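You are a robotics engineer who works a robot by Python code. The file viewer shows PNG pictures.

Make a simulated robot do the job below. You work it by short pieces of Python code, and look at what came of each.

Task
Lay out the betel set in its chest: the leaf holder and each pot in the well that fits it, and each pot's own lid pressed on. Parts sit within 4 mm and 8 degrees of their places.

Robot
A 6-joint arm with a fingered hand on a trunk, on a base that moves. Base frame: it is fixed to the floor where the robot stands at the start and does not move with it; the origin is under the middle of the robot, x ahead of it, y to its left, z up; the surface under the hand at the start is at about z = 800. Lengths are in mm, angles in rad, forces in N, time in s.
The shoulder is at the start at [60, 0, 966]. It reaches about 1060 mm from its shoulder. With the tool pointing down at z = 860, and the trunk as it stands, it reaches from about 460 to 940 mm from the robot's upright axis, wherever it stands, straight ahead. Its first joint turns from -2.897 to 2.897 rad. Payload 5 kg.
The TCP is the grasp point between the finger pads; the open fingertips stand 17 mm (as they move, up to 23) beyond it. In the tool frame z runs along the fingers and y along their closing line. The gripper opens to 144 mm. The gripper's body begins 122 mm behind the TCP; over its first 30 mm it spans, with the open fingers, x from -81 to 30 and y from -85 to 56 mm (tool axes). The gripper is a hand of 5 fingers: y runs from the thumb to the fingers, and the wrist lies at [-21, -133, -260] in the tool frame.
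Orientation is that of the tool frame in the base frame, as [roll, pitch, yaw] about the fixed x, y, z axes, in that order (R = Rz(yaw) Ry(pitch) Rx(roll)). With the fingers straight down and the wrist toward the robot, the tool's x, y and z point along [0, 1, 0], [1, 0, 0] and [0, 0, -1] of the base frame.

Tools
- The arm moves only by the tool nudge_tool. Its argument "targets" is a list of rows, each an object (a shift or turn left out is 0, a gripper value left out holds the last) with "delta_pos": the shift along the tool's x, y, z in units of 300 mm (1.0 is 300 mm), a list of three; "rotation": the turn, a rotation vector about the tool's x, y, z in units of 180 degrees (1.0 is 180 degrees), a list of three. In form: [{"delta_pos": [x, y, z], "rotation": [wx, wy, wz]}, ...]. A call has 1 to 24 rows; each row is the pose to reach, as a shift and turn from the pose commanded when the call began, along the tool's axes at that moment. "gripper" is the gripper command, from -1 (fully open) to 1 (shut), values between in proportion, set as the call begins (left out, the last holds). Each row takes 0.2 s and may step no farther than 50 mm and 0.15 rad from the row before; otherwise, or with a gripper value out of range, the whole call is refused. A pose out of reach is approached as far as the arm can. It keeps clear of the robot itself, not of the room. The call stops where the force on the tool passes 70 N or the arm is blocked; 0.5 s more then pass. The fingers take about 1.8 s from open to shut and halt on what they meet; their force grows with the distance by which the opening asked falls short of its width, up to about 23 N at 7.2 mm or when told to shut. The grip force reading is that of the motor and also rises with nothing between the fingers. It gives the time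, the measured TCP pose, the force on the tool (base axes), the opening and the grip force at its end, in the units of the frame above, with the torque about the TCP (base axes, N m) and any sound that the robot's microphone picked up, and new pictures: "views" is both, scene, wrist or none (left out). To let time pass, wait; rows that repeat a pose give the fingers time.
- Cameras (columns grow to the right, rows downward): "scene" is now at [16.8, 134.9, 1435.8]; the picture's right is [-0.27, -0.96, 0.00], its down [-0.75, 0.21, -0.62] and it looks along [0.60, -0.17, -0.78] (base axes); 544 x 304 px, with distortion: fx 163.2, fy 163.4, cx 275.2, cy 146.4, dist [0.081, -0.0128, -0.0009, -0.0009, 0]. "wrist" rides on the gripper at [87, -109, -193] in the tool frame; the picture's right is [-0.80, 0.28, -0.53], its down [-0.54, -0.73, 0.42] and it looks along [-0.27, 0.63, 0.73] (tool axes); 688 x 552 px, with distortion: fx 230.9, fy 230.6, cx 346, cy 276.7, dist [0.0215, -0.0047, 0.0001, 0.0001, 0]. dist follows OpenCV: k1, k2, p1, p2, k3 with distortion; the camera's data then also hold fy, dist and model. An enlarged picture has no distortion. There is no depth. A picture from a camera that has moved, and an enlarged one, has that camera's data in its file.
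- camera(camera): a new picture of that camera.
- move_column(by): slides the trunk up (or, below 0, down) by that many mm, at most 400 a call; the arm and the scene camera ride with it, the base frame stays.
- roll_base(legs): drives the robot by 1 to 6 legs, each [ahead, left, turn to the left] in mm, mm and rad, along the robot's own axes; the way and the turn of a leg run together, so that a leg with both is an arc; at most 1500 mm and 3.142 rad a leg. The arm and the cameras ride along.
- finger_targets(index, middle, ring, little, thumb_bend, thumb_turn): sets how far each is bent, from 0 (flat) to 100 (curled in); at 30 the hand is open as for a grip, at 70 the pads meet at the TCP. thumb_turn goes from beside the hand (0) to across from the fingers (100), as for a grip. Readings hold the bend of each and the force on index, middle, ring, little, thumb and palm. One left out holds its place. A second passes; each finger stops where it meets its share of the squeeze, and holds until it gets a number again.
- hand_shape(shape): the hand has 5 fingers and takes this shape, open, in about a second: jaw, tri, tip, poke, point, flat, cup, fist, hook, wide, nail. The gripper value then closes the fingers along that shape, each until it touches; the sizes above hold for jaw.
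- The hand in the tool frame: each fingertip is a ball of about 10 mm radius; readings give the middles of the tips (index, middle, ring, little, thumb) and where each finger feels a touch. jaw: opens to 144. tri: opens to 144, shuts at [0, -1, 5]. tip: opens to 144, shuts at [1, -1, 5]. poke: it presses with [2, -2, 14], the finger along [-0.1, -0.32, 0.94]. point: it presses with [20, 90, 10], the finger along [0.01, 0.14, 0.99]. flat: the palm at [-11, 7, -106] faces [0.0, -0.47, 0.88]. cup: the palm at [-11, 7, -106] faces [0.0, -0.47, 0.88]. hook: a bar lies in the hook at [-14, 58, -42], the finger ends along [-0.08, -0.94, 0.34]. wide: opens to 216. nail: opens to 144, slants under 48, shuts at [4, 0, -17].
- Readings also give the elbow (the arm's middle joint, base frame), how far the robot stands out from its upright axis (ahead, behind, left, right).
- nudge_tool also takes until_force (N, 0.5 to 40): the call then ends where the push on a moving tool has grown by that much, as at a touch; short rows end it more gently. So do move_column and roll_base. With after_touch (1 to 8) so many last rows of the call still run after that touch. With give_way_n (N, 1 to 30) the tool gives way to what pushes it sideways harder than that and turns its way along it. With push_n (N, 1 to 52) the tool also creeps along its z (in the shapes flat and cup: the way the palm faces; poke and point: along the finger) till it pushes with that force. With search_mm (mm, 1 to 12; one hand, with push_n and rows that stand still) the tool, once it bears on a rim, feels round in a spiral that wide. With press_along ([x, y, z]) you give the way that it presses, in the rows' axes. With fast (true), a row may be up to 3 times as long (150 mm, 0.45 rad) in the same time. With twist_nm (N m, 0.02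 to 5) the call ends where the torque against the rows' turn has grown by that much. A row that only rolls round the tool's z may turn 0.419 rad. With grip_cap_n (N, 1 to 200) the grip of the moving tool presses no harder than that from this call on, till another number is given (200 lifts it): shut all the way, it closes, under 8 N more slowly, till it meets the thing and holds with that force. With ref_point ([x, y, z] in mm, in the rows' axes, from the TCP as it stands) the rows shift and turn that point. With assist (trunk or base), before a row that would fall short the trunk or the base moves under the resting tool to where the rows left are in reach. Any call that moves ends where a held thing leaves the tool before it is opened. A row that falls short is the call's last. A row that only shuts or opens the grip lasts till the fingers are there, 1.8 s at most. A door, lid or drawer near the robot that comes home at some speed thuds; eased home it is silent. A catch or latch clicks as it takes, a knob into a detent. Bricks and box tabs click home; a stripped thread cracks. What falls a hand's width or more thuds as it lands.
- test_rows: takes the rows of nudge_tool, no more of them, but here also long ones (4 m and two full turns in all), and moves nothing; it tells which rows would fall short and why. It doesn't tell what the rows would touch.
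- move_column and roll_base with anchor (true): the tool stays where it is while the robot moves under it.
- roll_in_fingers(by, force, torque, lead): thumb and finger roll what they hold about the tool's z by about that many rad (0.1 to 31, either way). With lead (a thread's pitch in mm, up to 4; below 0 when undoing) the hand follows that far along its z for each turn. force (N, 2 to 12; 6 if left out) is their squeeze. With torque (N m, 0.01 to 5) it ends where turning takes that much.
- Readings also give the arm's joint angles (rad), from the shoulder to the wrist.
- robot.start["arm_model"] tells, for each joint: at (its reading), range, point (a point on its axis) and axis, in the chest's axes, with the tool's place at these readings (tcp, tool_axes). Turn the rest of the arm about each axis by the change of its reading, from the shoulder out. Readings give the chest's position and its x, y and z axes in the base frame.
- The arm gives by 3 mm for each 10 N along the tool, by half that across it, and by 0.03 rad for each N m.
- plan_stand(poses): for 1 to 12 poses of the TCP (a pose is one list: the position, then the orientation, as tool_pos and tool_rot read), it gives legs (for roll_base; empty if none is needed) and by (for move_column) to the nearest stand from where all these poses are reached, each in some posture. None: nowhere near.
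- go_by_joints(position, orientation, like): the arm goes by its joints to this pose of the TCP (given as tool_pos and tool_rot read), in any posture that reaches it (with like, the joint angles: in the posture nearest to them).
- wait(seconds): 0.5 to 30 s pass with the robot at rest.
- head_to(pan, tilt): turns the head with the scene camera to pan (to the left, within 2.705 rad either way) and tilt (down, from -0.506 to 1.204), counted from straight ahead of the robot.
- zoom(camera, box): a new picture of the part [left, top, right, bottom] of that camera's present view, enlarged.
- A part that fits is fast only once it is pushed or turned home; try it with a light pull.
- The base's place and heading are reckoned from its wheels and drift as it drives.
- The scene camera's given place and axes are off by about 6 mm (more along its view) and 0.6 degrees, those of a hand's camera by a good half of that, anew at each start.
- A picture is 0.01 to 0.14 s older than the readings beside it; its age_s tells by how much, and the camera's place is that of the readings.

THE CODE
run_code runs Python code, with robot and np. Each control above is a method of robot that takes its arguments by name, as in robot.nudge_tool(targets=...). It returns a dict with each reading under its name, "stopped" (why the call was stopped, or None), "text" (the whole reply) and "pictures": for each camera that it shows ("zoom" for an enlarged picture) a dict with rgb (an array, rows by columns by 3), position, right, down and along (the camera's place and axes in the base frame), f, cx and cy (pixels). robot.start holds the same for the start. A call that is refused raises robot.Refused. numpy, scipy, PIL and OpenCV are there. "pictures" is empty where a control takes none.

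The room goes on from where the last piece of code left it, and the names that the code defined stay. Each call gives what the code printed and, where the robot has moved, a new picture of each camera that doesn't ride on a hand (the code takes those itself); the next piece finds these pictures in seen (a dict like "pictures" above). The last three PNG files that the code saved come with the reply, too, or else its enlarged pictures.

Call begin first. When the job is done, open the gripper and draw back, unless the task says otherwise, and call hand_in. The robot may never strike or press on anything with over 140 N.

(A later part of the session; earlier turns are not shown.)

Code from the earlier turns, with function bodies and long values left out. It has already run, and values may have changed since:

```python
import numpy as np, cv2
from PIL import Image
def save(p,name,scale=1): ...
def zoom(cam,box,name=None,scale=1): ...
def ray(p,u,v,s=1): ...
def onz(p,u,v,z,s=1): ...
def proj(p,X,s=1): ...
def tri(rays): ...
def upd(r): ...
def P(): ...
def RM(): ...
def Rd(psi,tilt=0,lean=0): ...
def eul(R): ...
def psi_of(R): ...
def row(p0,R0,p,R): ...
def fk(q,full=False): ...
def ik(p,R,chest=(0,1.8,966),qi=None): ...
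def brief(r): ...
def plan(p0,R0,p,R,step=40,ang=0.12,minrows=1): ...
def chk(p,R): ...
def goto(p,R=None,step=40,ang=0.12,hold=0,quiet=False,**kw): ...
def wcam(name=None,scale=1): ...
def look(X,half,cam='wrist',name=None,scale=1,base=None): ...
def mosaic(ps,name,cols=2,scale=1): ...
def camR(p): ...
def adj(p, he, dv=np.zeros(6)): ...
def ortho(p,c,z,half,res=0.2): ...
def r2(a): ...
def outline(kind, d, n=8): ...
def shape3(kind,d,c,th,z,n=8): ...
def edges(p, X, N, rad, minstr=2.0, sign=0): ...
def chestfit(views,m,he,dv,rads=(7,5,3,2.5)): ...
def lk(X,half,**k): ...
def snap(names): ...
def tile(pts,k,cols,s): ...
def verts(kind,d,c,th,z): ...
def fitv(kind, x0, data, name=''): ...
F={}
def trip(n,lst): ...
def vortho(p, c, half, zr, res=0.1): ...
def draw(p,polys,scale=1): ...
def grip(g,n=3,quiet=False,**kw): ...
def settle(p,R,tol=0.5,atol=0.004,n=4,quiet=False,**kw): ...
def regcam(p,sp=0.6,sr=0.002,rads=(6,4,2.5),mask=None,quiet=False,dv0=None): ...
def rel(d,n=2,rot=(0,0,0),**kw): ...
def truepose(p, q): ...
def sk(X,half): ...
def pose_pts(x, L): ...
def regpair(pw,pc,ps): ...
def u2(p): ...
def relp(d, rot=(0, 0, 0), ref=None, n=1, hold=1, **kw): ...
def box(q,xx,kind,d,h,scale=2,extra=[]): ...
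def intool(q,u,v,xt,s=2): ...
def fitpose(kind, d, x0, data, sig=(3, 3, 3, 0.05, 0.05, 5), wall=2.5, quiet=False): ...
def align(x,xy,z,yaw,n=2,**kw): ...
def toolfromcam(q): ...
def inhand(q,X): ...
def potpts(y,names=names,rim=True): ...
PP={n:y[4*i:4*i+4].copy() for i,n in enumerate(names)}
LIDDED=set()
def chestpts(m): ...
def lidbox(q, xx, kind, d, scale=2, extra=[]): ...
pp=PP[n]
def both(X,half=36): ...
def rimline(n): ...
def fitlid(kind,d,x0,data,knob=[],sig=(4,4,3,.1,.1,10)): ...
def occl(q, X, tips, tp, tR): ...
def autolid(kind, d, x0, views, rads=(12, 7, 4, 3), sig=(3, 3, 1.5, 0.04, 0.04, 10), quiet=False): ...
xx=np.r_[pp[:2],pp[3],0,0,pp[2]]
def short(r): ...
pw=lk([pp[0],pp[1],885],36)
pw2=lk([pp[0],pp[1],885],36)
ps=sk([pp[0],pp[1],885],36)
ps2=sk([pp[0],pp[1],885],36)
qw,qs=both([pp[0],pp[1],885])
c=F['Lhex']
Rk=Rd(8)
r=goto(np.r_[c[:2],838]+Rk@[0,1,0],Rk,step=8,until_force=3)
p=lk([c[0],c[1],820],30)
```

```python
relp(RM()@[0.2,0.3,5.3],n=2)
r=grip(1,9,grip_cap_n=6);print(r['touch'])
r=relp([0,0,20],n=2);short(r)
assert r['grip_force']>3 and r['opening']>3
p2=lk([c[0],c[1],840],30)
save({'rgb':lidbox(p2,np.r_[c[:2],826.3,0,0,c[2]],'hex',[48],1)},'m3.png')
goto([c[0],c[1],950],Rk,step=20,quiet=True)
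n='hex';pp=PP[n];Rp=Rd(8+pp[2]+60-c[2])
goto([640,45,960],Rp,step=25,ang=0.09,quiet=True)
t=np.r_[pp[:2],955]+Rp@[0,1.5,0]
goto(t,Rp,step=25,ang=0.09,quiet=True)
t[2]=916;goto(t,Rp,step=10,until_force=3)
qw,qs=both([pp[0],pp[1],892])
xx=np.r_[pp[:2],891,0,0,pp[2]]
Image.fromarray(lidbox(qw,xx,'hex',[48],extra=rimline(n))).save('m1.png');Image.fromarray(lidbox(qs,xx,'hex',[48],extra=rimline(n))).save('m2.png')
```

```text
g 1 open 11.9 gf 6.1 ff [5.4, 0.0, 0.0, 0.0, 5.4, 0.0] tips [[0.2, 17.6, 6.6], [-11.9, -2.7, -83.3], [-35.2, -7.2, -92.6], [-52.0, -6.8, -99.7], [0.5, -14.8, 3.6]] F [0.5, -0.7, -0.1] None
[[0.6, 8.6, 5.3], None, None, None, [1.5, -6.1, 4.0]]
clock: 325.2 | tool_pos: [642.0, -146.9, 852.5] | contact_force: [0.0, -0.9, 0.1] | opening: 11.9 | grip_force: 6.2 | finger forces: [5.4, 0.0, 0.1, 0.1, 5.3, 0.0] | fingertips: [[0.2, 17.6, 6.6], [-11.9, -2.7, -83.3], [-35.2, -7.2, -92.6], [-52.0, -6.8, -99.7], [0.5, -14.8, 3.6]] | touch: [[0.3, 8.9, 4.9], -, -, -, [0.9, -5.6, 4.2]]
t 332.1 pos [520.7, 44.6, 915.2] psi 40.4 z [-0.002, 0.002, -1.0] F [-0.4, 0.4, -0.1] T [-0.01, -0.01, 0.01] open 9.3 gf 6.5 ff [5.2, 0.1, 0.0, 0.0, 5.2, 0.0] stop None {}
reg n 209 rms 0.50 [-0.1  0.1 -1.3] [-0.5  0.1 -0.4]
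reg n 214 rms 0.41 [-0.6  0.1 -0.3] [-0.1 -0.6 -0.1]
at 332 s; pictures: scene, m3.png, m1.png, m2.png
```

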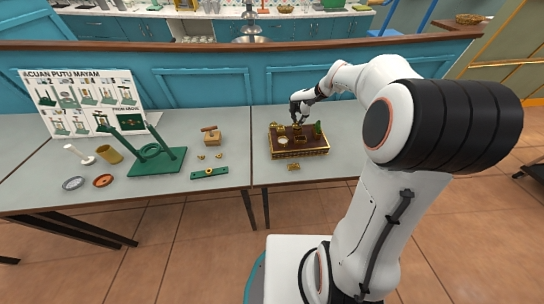

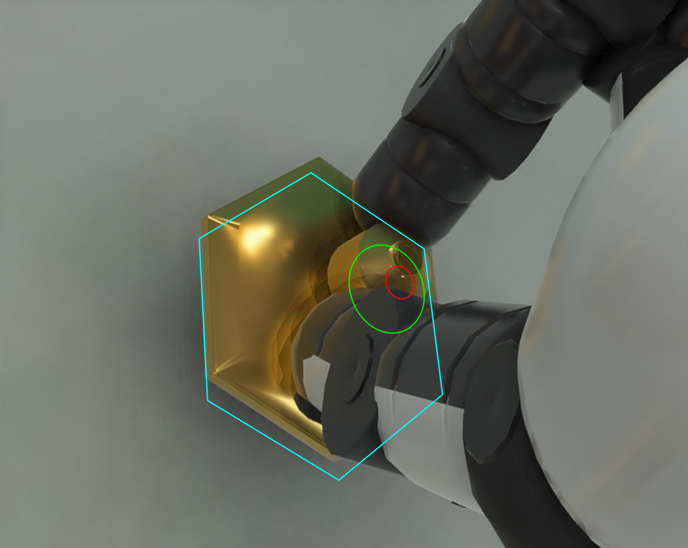

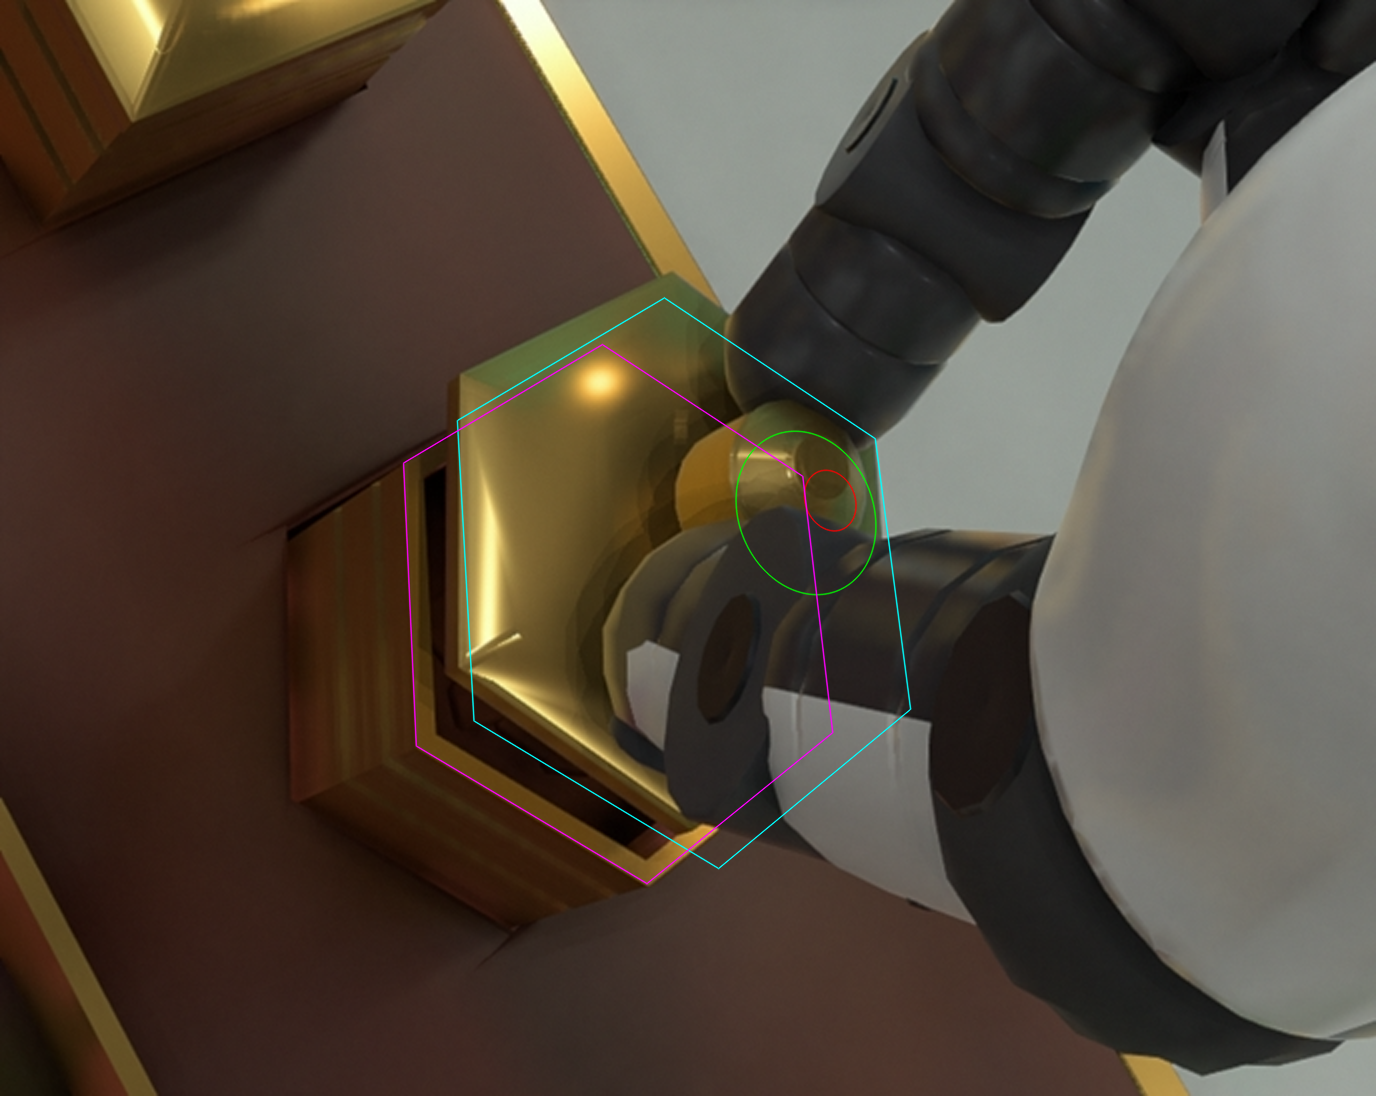

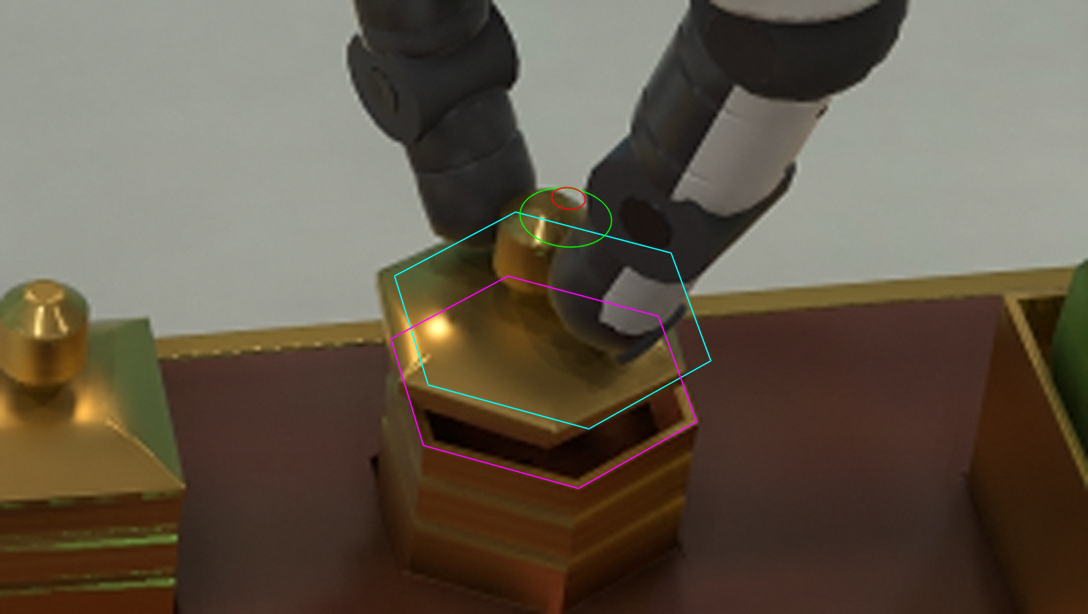

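```python
x=fitlid('hex',[48],xx,[(qw,[(2.2,'v',(672,271)),(2.2,'v',(460,375)),(2.2,'v',(458,667)),(0,'v',(447,381)),(0,'v',(446,673)),(28.5,'k',(823,468))]),(qs,[(2.2,'v',(377,272)),(2.2,'v',(403,378)),(2.2,'v',(557,432)),(0,'v',(557,444)),(0,'v',(402,388))])])
x2=autolid('hex',[48],x,[qw,qs],rads=(4,3))
align(x,pp[:2],pp[3]+7,pp[2])
qw,qs=both([pp[0],pp[1],888])
xx=np.r_[pp[:2],pp[3]+7,0,0,pp[2]]
x2=autolid('hex',[48],xx,[qw,qs],rads=(6,4,3))
Image.fromarray(lidbox(qw,xx,'hex',[48],extra=rimline(n))).save('m1.png');Image.fromarray(lidbox(qs,xx,'hex',[48],extra=rimline(n))).save('m2.png')
```

```text
pose [519.5  47.7 889.1] tilt [0.8 0.1] yaw 4.5 sd [0.19, 0.08, 0.28] [0.3 0.4] 0.2 res [-1.1  0.4 -0.8  0.1 -0.6  0.9  1.6  0.4  0.7 -0.  -0.5  0.9  0.4 -1.3 -1.5  0.8  0.1 -1.  -1.1 -2.5 -1.7  0.8]
auto [519.8  47.9 888.2] tilt [ 1.5 -0.8] yaw 4.5 n [33, 29] rms 0.58 sd [0.2 0.1 0.2] [0.5 0.5]
d [-1.6 -3.2 -2.8] rot [-0.8 -0.1  3.4]
t 332.8 pos [518.1, 42.3, 912.4] psi 43.8 z [-0.004, -0.016, -1.0] F [-0.1, 0.0, -1.3] T [0.0, 0.0, 0.0] open 9.3 gf 6.0 ff [5.1, 0.0, 0.0, 0.0, 5.2, 0.0] stop None {}
reg n 199 rms 0.55 [ 0.3  0.5 -1.6] [ 1.1  0.2 -1. ]
reg n 205 rms 0.45 [-0.9  0.2 -0.4] [-0.2 -1.  -0.3]
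auto [518.8  44.5 885.7] tilt [-0.6  3.6] yaw 8.0 n [32, 42] rms 0.76 sd [0.1 0.1 0.2] [0.4 0.3]
at 333 s; pictures: scene, m1.png, m2.png
```

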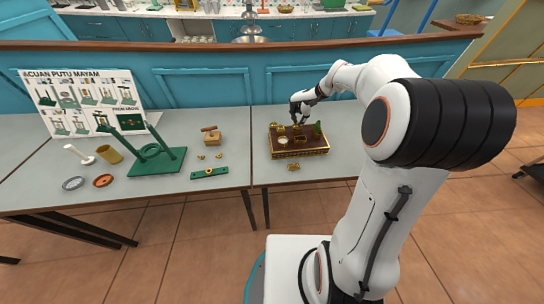

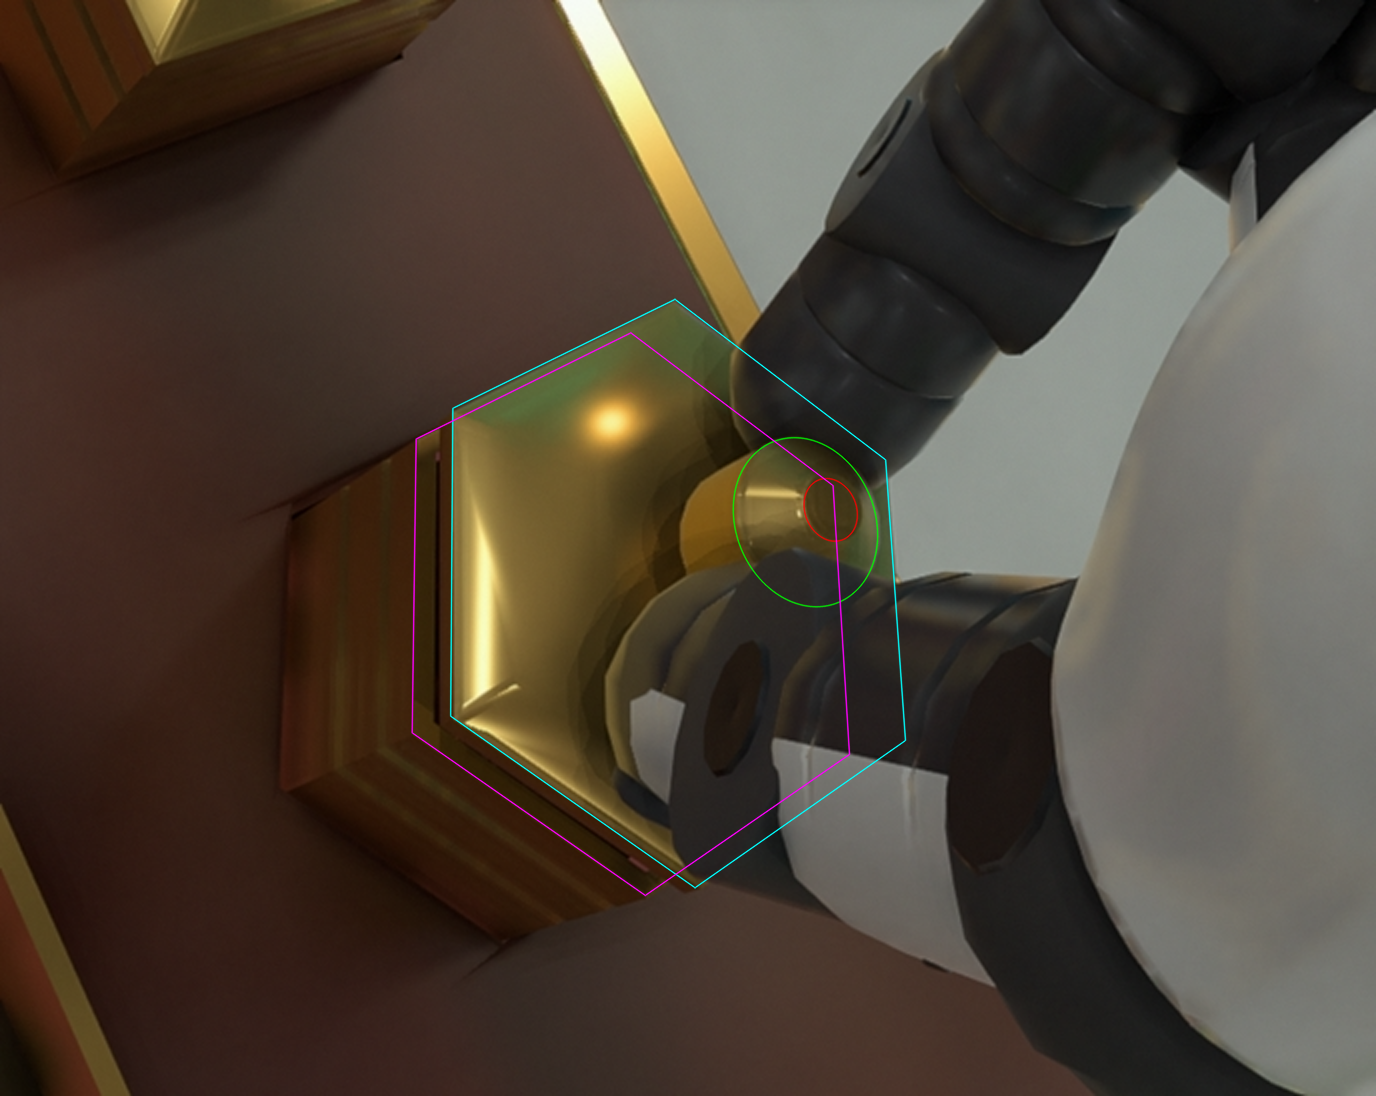

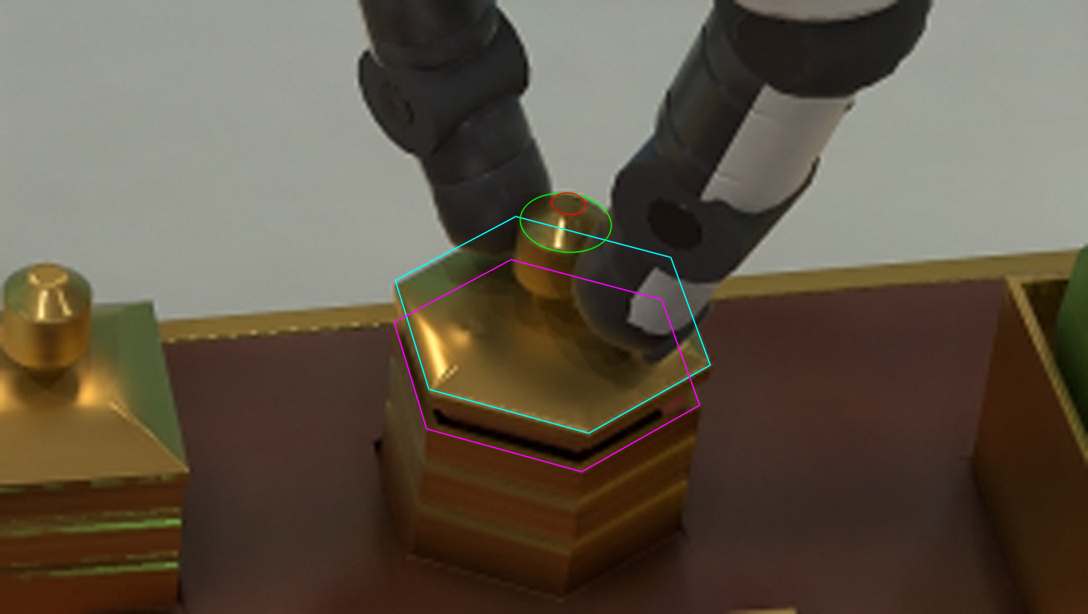

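```python
z0=P()[2]
r=relp([0,0,-11],n=11,hold=0,until_force=2.5);short(r);print('sank',z0-P()[2])
qw,qs=both([pp[0],pp[1],885])
xx=np.r_[pp[:2],pp[3],0,0,pp[2]]
mosaic([lidbox(q,xx,'hex',[48],1) for q in (qw,qs)],'m1.png',2,1.4)
```

```text
clock: 335.2 | tool_pos: [518.2, 42.9, 906.1] | contact_force: [-0.4, 0.3, 0.4] | opening: 9.3 | grip_force: 6.3 | finger forces: [5.5, 0.0, 0.1, 0.0, 5.4, 0.0] | fingertips: [[0.3, 16.9, 5.9], [-11.9, -2.7, -83.3], [-35.8, -6.0, -92.9], [-52.0, -6.8, -99.7], [-0.2, -15.6, 4.6]] | touch: [[0.9, 8.5, 5.6], -, -, -, [1.3, -5.8, 4.7]] | stopped in row 9: the force on the tool changed by as much as was asked; the commanded pose now lies on the row's line, as far along as the tool got
sank 6.2999999999999545
reg n 207 rms 0.59 [-0.4  1.1 -1.1] [-0.3  0.1 -1.5]
reg n 193 rms 0.46 [-0.4  0.3 -0.2] [-0.3 -0.3 -0.4]
at 335 s; pictures: scene, m1.png
```

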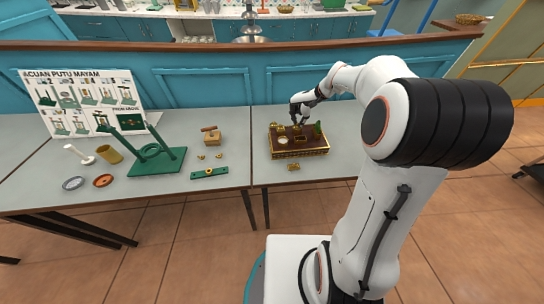

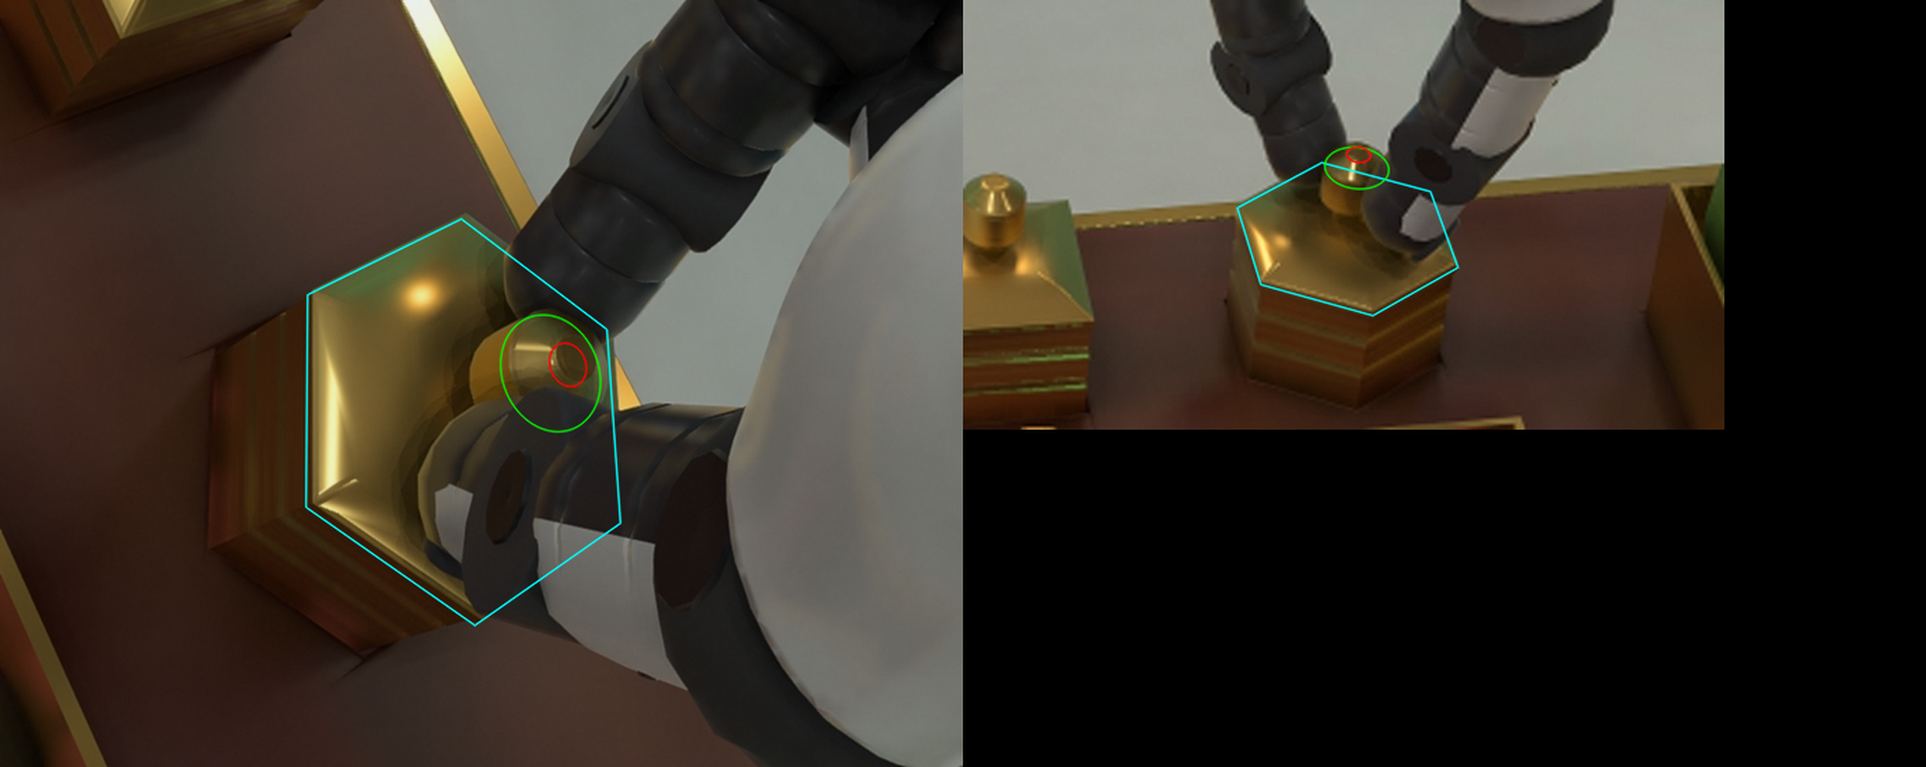

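```python
def press_and_test(pp,xx,kind,d):
    grip(1,3,grip_cap_n=14,quiet=True)
    r=upd(robot.nudge_tool(targets=[{'delta_pos':[0,0,0]}]*10,push_n=15,grip_cap_n=18));short(r)
    if 'snap' not in r['text']: 
        print('NO SNAP');qw,qs=both([pp[0],pp[1],885]);mosaic([lidbox(q,xx,kind,d,1) for q in (qw,qs)],'m1.png',2,1.4);return False
    r=relp([0,0,12],n=6,hold=3);short(r)
    ps=sk([pp[0],pp[1],885],36)
    r=relp([0,0,-9],n=9,hold=0,until_force=2.5);short(r)
    r=relp([0,0,-0.7],n=1,hold=2);short(r)
    ps2=sk([pp[0],pp[1],885],36)
    mosaic([lidbox(q,xx,kind,d,2)[100:614,250:900] for q in (ps,ps2)],'m1.png',2,1.2)
    return True
ok=press_and_test(pp,xx,'hex',[48])
```

```text
clock: 338.1 | tool_pos: [517.2, 44.3, 904.7] | contact_force: [-2.5, 0.7, 13.9] | mean force: [-1.88, 0.33, 12.55] | opening: 11.3 | grip_force: 18.0 | finger forces: [19.8, 0.0, 0.0, 0.0, 19.9, 0.1] | fingertips: [[1.5, 15.2, 4.9], [-11.8, -2.8, -83.9], [-34.9, -7.3, -92.8], [-52.9, -8.9, -99.7], [0.2, -13.6, 4.2]] | touch: [[0.8, 8.5, 5.6], -, -, -, [0.6, -4.9, 3.7]] | heard: snap
clock: 340.0 | tool_pos: [517.9, 42.2, 908.4] | contact_force: [-0.4, 0.7, -3.2] | mean force: [0.02, 0.24, -2.37] | opening: 10.4 | grip_force: 18.4 | finger forces: [16.5, 0.1, 0.0, 0.0, 16.1, 0.1] | fingertips: [[0.7, 16.3, 6.0], [-11.8, -2.8, -83.9], [-34.9, -7.3, -92.8], [-52.9, -8.9, -99.7], [0.2, -13.6, 4.2]] | touch: [[1.1, 8.4, 5.6], -, -, -, [0.6, -5.9, 3.7]]
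clock: 341.6 | tool_pos: [518.0, 42.1, 906.9] | contact_force: [-0.6, 0.4, -0.8] | opening: 10.4 | grip_force: 18.0 | finger forces: [17.1, 0.0, 0.1, 0.0, 17.2, 0.0] | fingertips: [[0.8, 15.5, 5.6], [-11.8, -2.8, -83.9], [-34.9, -7.3, -92.8], [-52.9, -8.9, -99.7], [0.2, -13.6, 4.2]] | touch: [[0.4, 9.3, 4.8], -, -, -, [1.6, -5.8, 4.0]] | stopped in row 5: the force on the tool changed by as much as was asked; the commanded pose now lies on the row's line, as far along as the tool got
clock: 342.2 | tool_pos: [518.0, 42.1, 906.9] | contact_force: [-0.7, 0.3, 0.6] | mean force: [-0.57, 0.34, -0.37] | opening: 10.4 | grip_force: 17.7 | finger forces: [17.1, 0.0, 0.1, 0.1, 17.2, 0.0] | fingertips: [[0.8, 15.5, 5.6], [-11.8, -2.8, -83.9], [-34.9, -7.3, -92.8], [-52.9, -8.9, -99.7], [0.2, -13.6, 4.2]] | touch: [[1.1, 8.7, 5.1], -, -, -, [1.2, -7.0, 3.3]]
at 342 s; pictures: scene, m1.png
```

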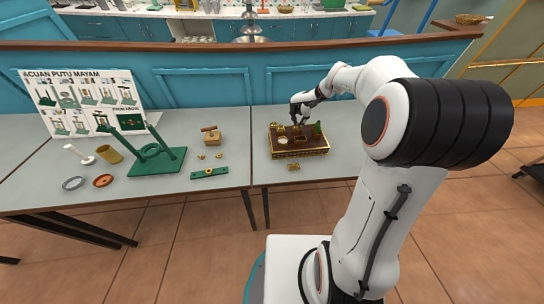

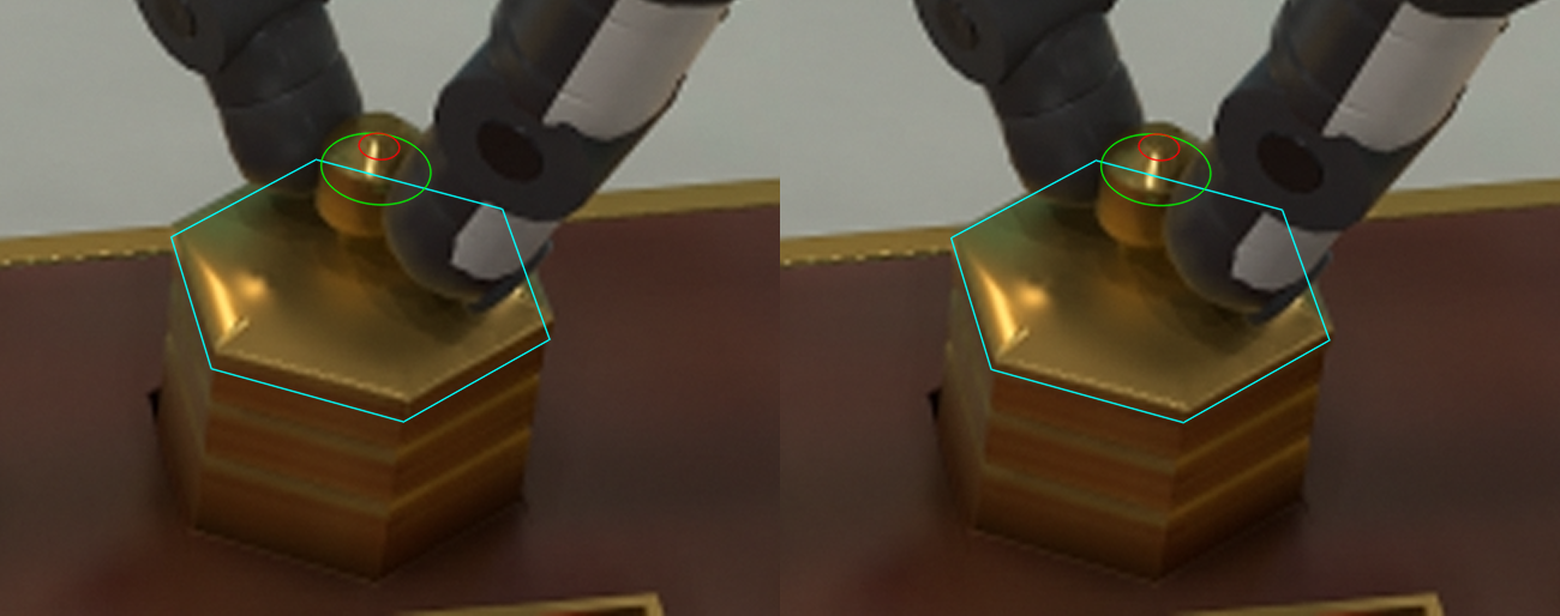

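```python
grip(0.5,4)
r=relp([0,0,75],n=4);brief(r)
LIDDED.add('hex')
qw,qs=both([pp[0],pp[1],885])
mosaic([lidbox(q,xx,'hex',[48],1) for q in (qw,qs)],'m1.png',2,1.2)
c=F['Lround'];Rk=Rd(55)
print(chk([c[0],c[1],880],Rk))
goto([c[0],c[1],975],Rk,quiet=True)
goto([c[0],c[1],880],Rk,step=20,hold=1)
r=goto(np.r_[c[:2],839],Rk,step=8,until_force=3)
p=lk([c[0],c[1],820],30)
Image.fromarray(lidbox(p,np.r_[c[:2],806.3,0,0,c[2]],'round',[51])).save('m2.png')
print(inhand(p,np.r_[c[:2],826]),r['fingertips'])
```

```text
g 0.5 open 34.8 gf 0.0 ff [0.0, 0.0, 0.0, 0.0, 0.1, 0.1] tips [[-0.3, 30.1, 6.2], [-12.8, -4.4, -66.6], [-34.9, -10.1, -77.7], [-50.7, -12.1, -88.1], [-0.2, -29.1, 4.9]] F [-0.1, -0.1, 0.2] None
t 345.5 pos [517.7, 42.2, 981.1] psi 43.7 z [-0.001, -0.015, -1.0] F [-0.4, 0.0, -0.3] T [0.02, -0.01, 0.01] open 34.8 gf 0.1 ff [0.0, 0.0, 0.0, 0.0, 0.0, 0.0] stop None {}
reg n 179 rms 0.41 [ 0.   0.3 -1.7] [-0.2  1.3 -0.7]
reg n 165 rms 0.38 [-0.7  0.2 -0.4] [-0.2 -0.8 -0.4]
every row is in reach
fingertips at the last pose, as now bent (base frame): [[635.0, 189.0, 874.0], [626.0, 154.0, 947.0], [641.0, 137.0, 958.0], [653.0, 126.0, 968.0], [602.0, 142.0, 875.0]]
t 349.2 pos [618.4, 165.5, 881.6] psi 55.2 z [-0.002, -0.004, -1.0] F [-0.5, 0.5, 0.3] T [-0.02, 0.02, 0.0] open 34.8 gf 0.1 ff [0.1, 0.1, 0.0, 0.1, 0.0, 0.0] stop None {}
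t 351.2 pos [615.8, 166.0, 838.8] psi 54.8 z [-0.001, -0.001, -1.0] F [-0.3, 0.3, -1.1] T [-0.01, 0.0, -0.02] open 34.8 gf 0.1 ff [0.0, 0.1, 0.0, 0.0, 0.0, 0.1] stop None {}
[-2.2  1.3 11.5] [[-0.3, 30.1, 6.2], [-13.2, -6.0, -67.0], [-34.9, -10.1, -77.7], [-50.7, -12.1, -88.1], [-0.2, -29.1, 4.9]]
at 351 s; pictures: scene, m1.png, m2.png
```

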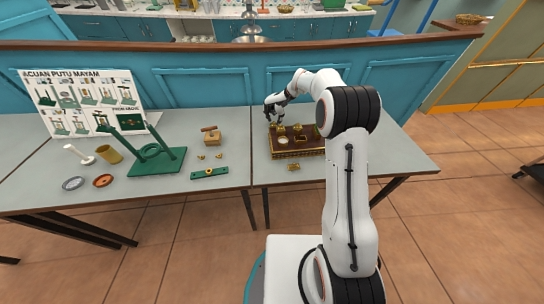

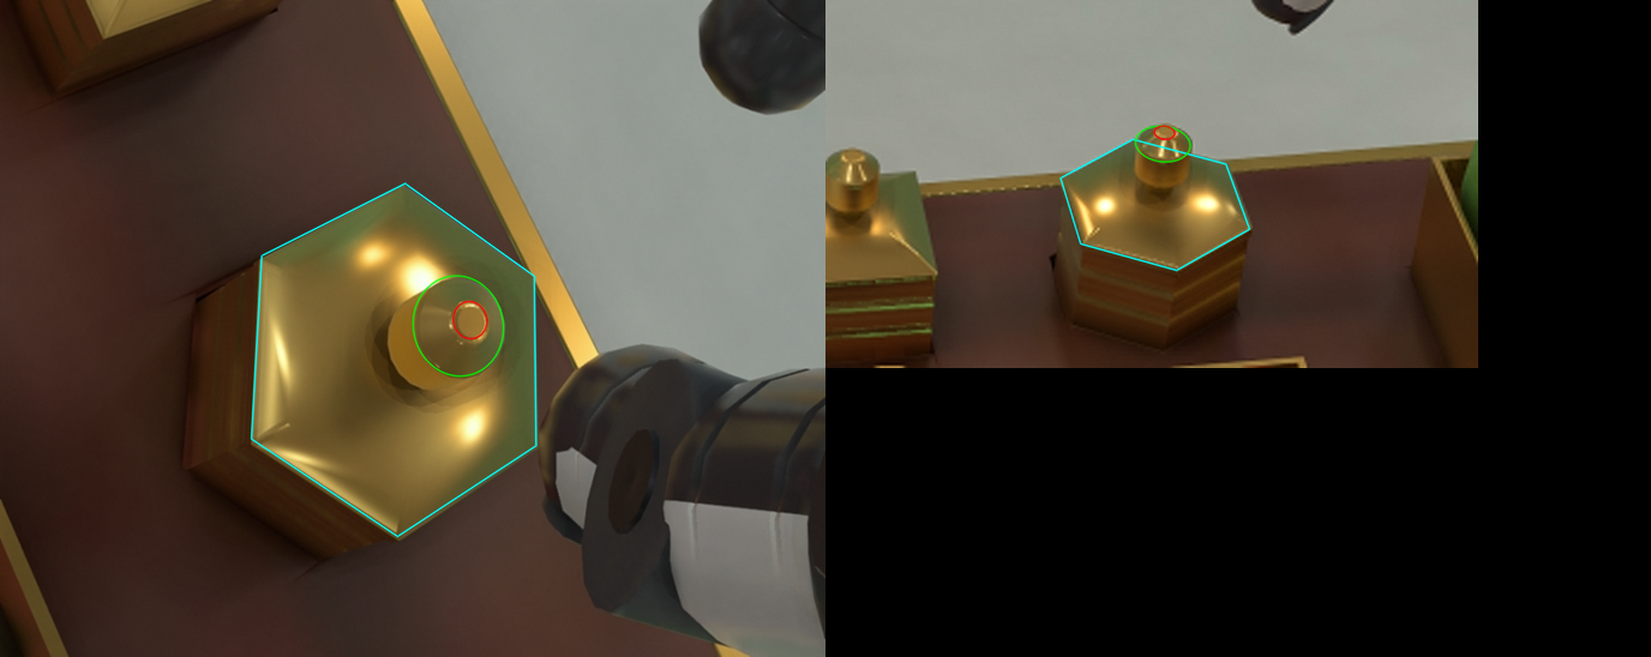

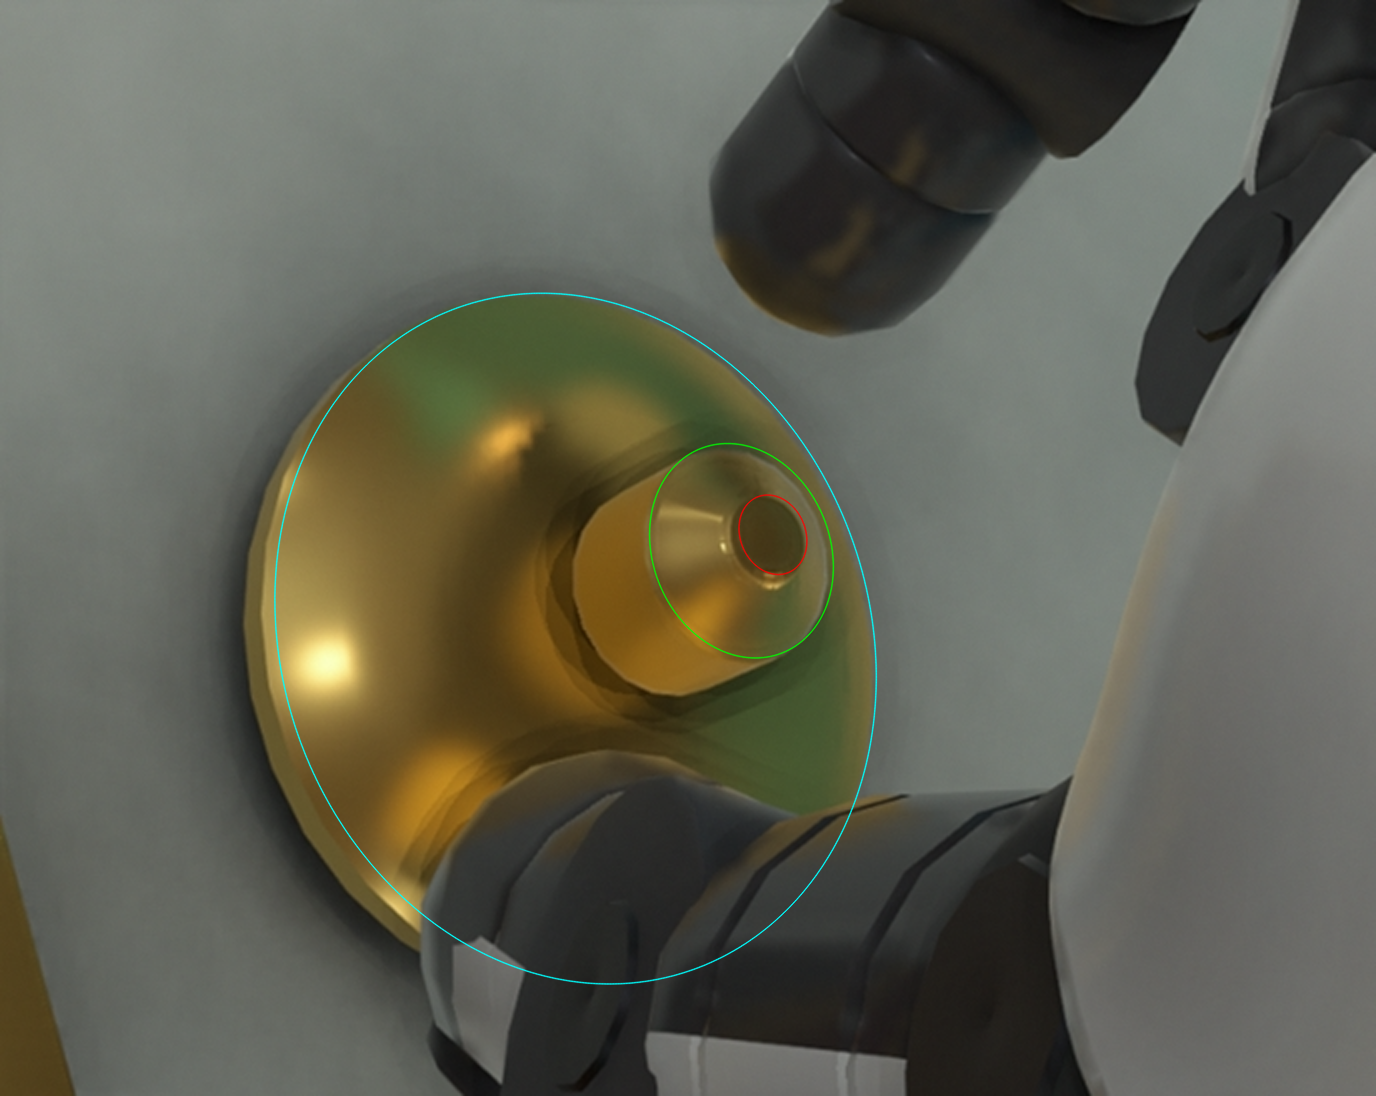

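```python
relp(RM()@[-1.9,0.4,6.3],n=2)
r=grip(1,9,grip_cap_n=6);print(r['touch'])
r=relp([0,0,20],n=2);short(r)
assert r['grip_force']>3 and r['opening']>3
goto([c[0],c[1],970],Rk,step=20,quiet=True)
n='round';pp=PP[n];Rp=Rd(55)
t=np.r_[pp[:2],970]+Rp@[0,-1,0]
goto(t,Rp,step=25,ang=0.09,quiet=True)
t[2]=917;goto(t,Rp,step=10,until_force=3)
qw,qs=both([pp[0],pp[1],892])
xx=np.r_[pp[:2],891,0,0,pp[2]]
Image.fromarray(lidbox(qw,xx,'round',[51],extra=rimline(n))).save('m1.png');Image.fromarray(lidbox(qs,xx,'round',[51],extra=rimline(n))).save('m2.png')
```

```text
g 1 open 8.2 gf 6.0 ff [6.1, 0.1, 0.0, 0.0, 6.1, 0.0] tips [[0.7, 15.2, 6.4], [-11.9, -3.0, -83.5], [-35.3, -6.6, -92.8], [-52.5, -8.1, -101.0], [0.2, -16.3, 4.0]] F [-0.5, 0.9, -1.3] None
[[2.5, 7.6, 5.2], None, None, None, [1.0, -8.6, 4.3]]
clock: 356.0 | tool_pos: [618.1, 164.6, 852.0] | contact_force: [-0.3, 0.0, 0.4] | opening: 8.1 | grip_force: 5.9 | finger forces: [5.9, 0.0, 0.0, 0.0, 5.9, 0.0] | fingertips: [[0.7, 15.2, 6.4], [-11.9, -3.0, -83.5], [-35.3, -6.6, -92.8], [-52.5, -8.1, -101.0], [0.2, -16.3, 4.0]] | touch: [[0.9, 6.6, 5.9], -, -, -, [1.3, -7.9, 5.0]]
t 362.2 pos [426.8, 119.4, 917.1] psi 55.1 z [-0.001, -0.001, -1.0] F [0.2, 0.2, 0.0] T [0.01, 0.0, 0.0] open 8.1 gf 6.6 ff [5.6, 0.1, 0.0, 0.0, 5.6, 0.1] stop None {}
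reg n 121 rms 0.51 [-0.7  0.2 -1.4] [ 0.7  0.6 -1.1]
reg n 146 rms 0.44 [-0.6  0.1 -0.2] [-0.  -0.5 -0.3]
at 362 s; pictures: scene, m1.png, m2.png
```

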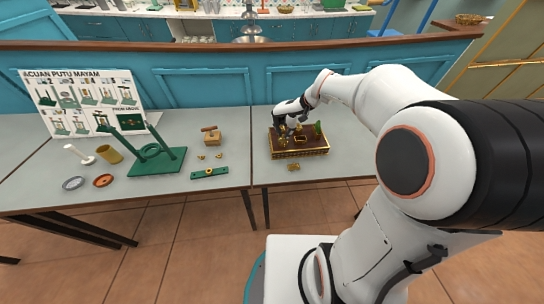

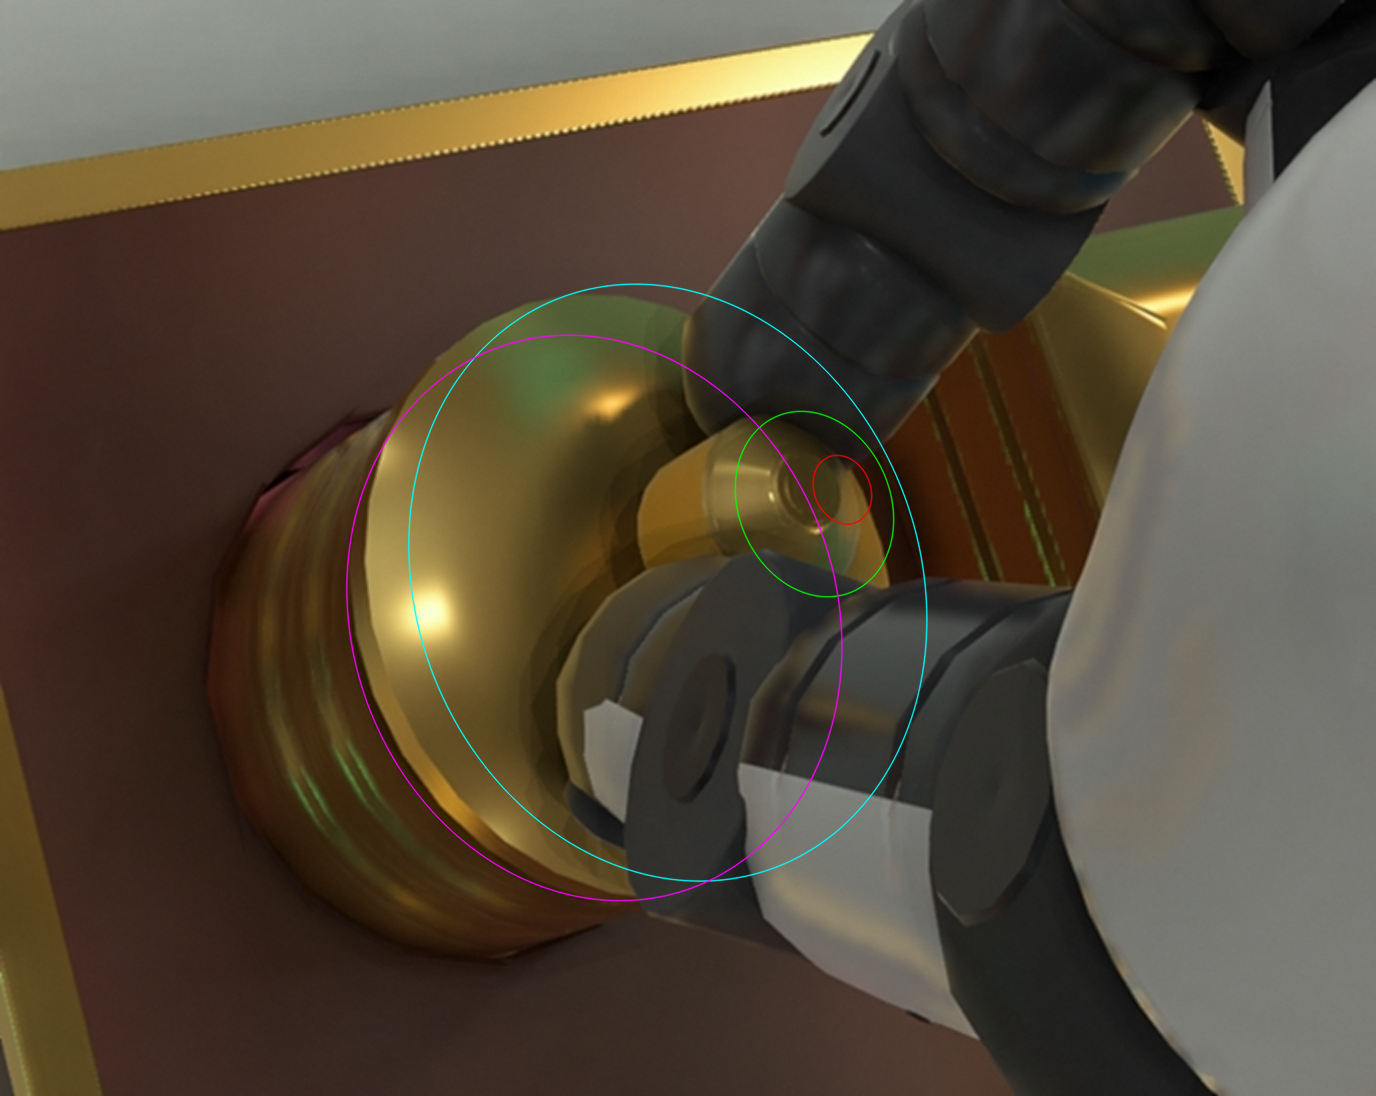

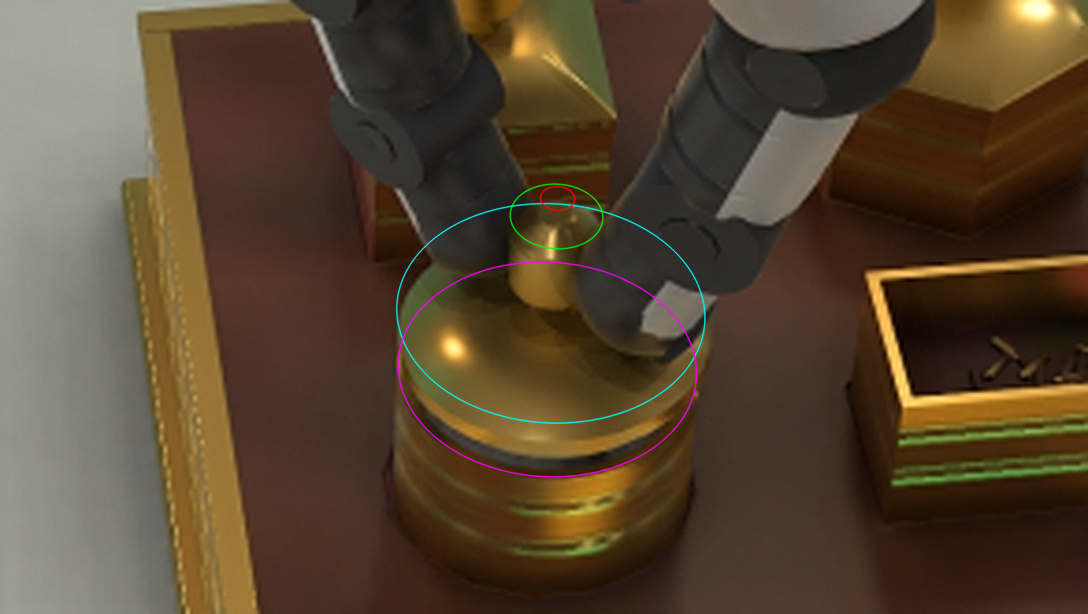

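```python
x=fitlid('round',[51],xx,[(qw,[(2.2,'e',(590,295)),(2.2,'e',(480,326)),(2.2,'e',(366,560)),(0,'e',(352,560)),(0,'e',(402,757)),(0,'e',(520,872)),(2.2,'e',(886,560)),(28.5,'k',(812,492))]),(qs,[(2.2,'e',(402,330)),(2.2,'e',(712,335)),(2.2,'e',(555,443)),(0,'e',(555,455)),(0,'e',(440,423))])])
x2=autolid('round',[51],x,[qw,qs],rads=(4,3))
align(x,pp[:2],pp[3]+7,None)
qw,qs=both([pp[0],pp[1],888])
xx=np.r_[pp[:2],pp[3]+7,0,0,pp[2]]
x2=autolid('round',[51],xx,[qw,qs],rads=(6,4,3))
Image.fromarray(lidbox(qw,xx,'round',[51],extra=rimline(n))).save('m1.png');Image.fromarray(lidbox(qs,xx,'round',[51],extra=rimline(n))).save('m2.png')
```

```text
pose [424.4 119.3 891.1] tilt [-1.3  0.4] yaw -0.1 sd [0.17, 0.09, 0.28] [0.3 0.2] 9.87 res [ 1.1  1.4 -2.  -0.   3.1  2.6  2.5 -5.4  1.8 -0.7  1.1  1.6  3.5  6.4]
auto [425.4 119.9 889. ] tilt [ 0.  -0.3] yaw -0.2 n [20, 24] rms 0.65 sd [0.2 0.1 0.4] [0.5 0.8]
d [ 4.3  0.8 -4.2] rot [ 1.3 -0.4  0. ]
t 363.8 pos [431.6, 121.3, 912.0] psi 55.0 z [0.008, 0.015, -1.0] F [0.2, -1.0, -0.3] T [0.05, 0.02, 0.0] open 8.4 gf 6.5 ff [6.4, 0.0, 0.0, 0.0, 6.3, 0.0] stop None {}
reg n 122 rms 0.47 [ 0.4  0.5 -1.5] [ 0.8 -1.3 -0.2]
reg n 142 rms 0.43 [-0.6  0.3 -0.1] [-0.5 -0.2 -0.1]
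auto [429.7 120.7 885.3] tilt [0.1 2.7] yaw 0.4 n [22, 25] rms 0.58 sd [0.2 0.1 0.3] [0.7 0.7]
at 364 s; pictures: scene, m1.png, m2.png
```

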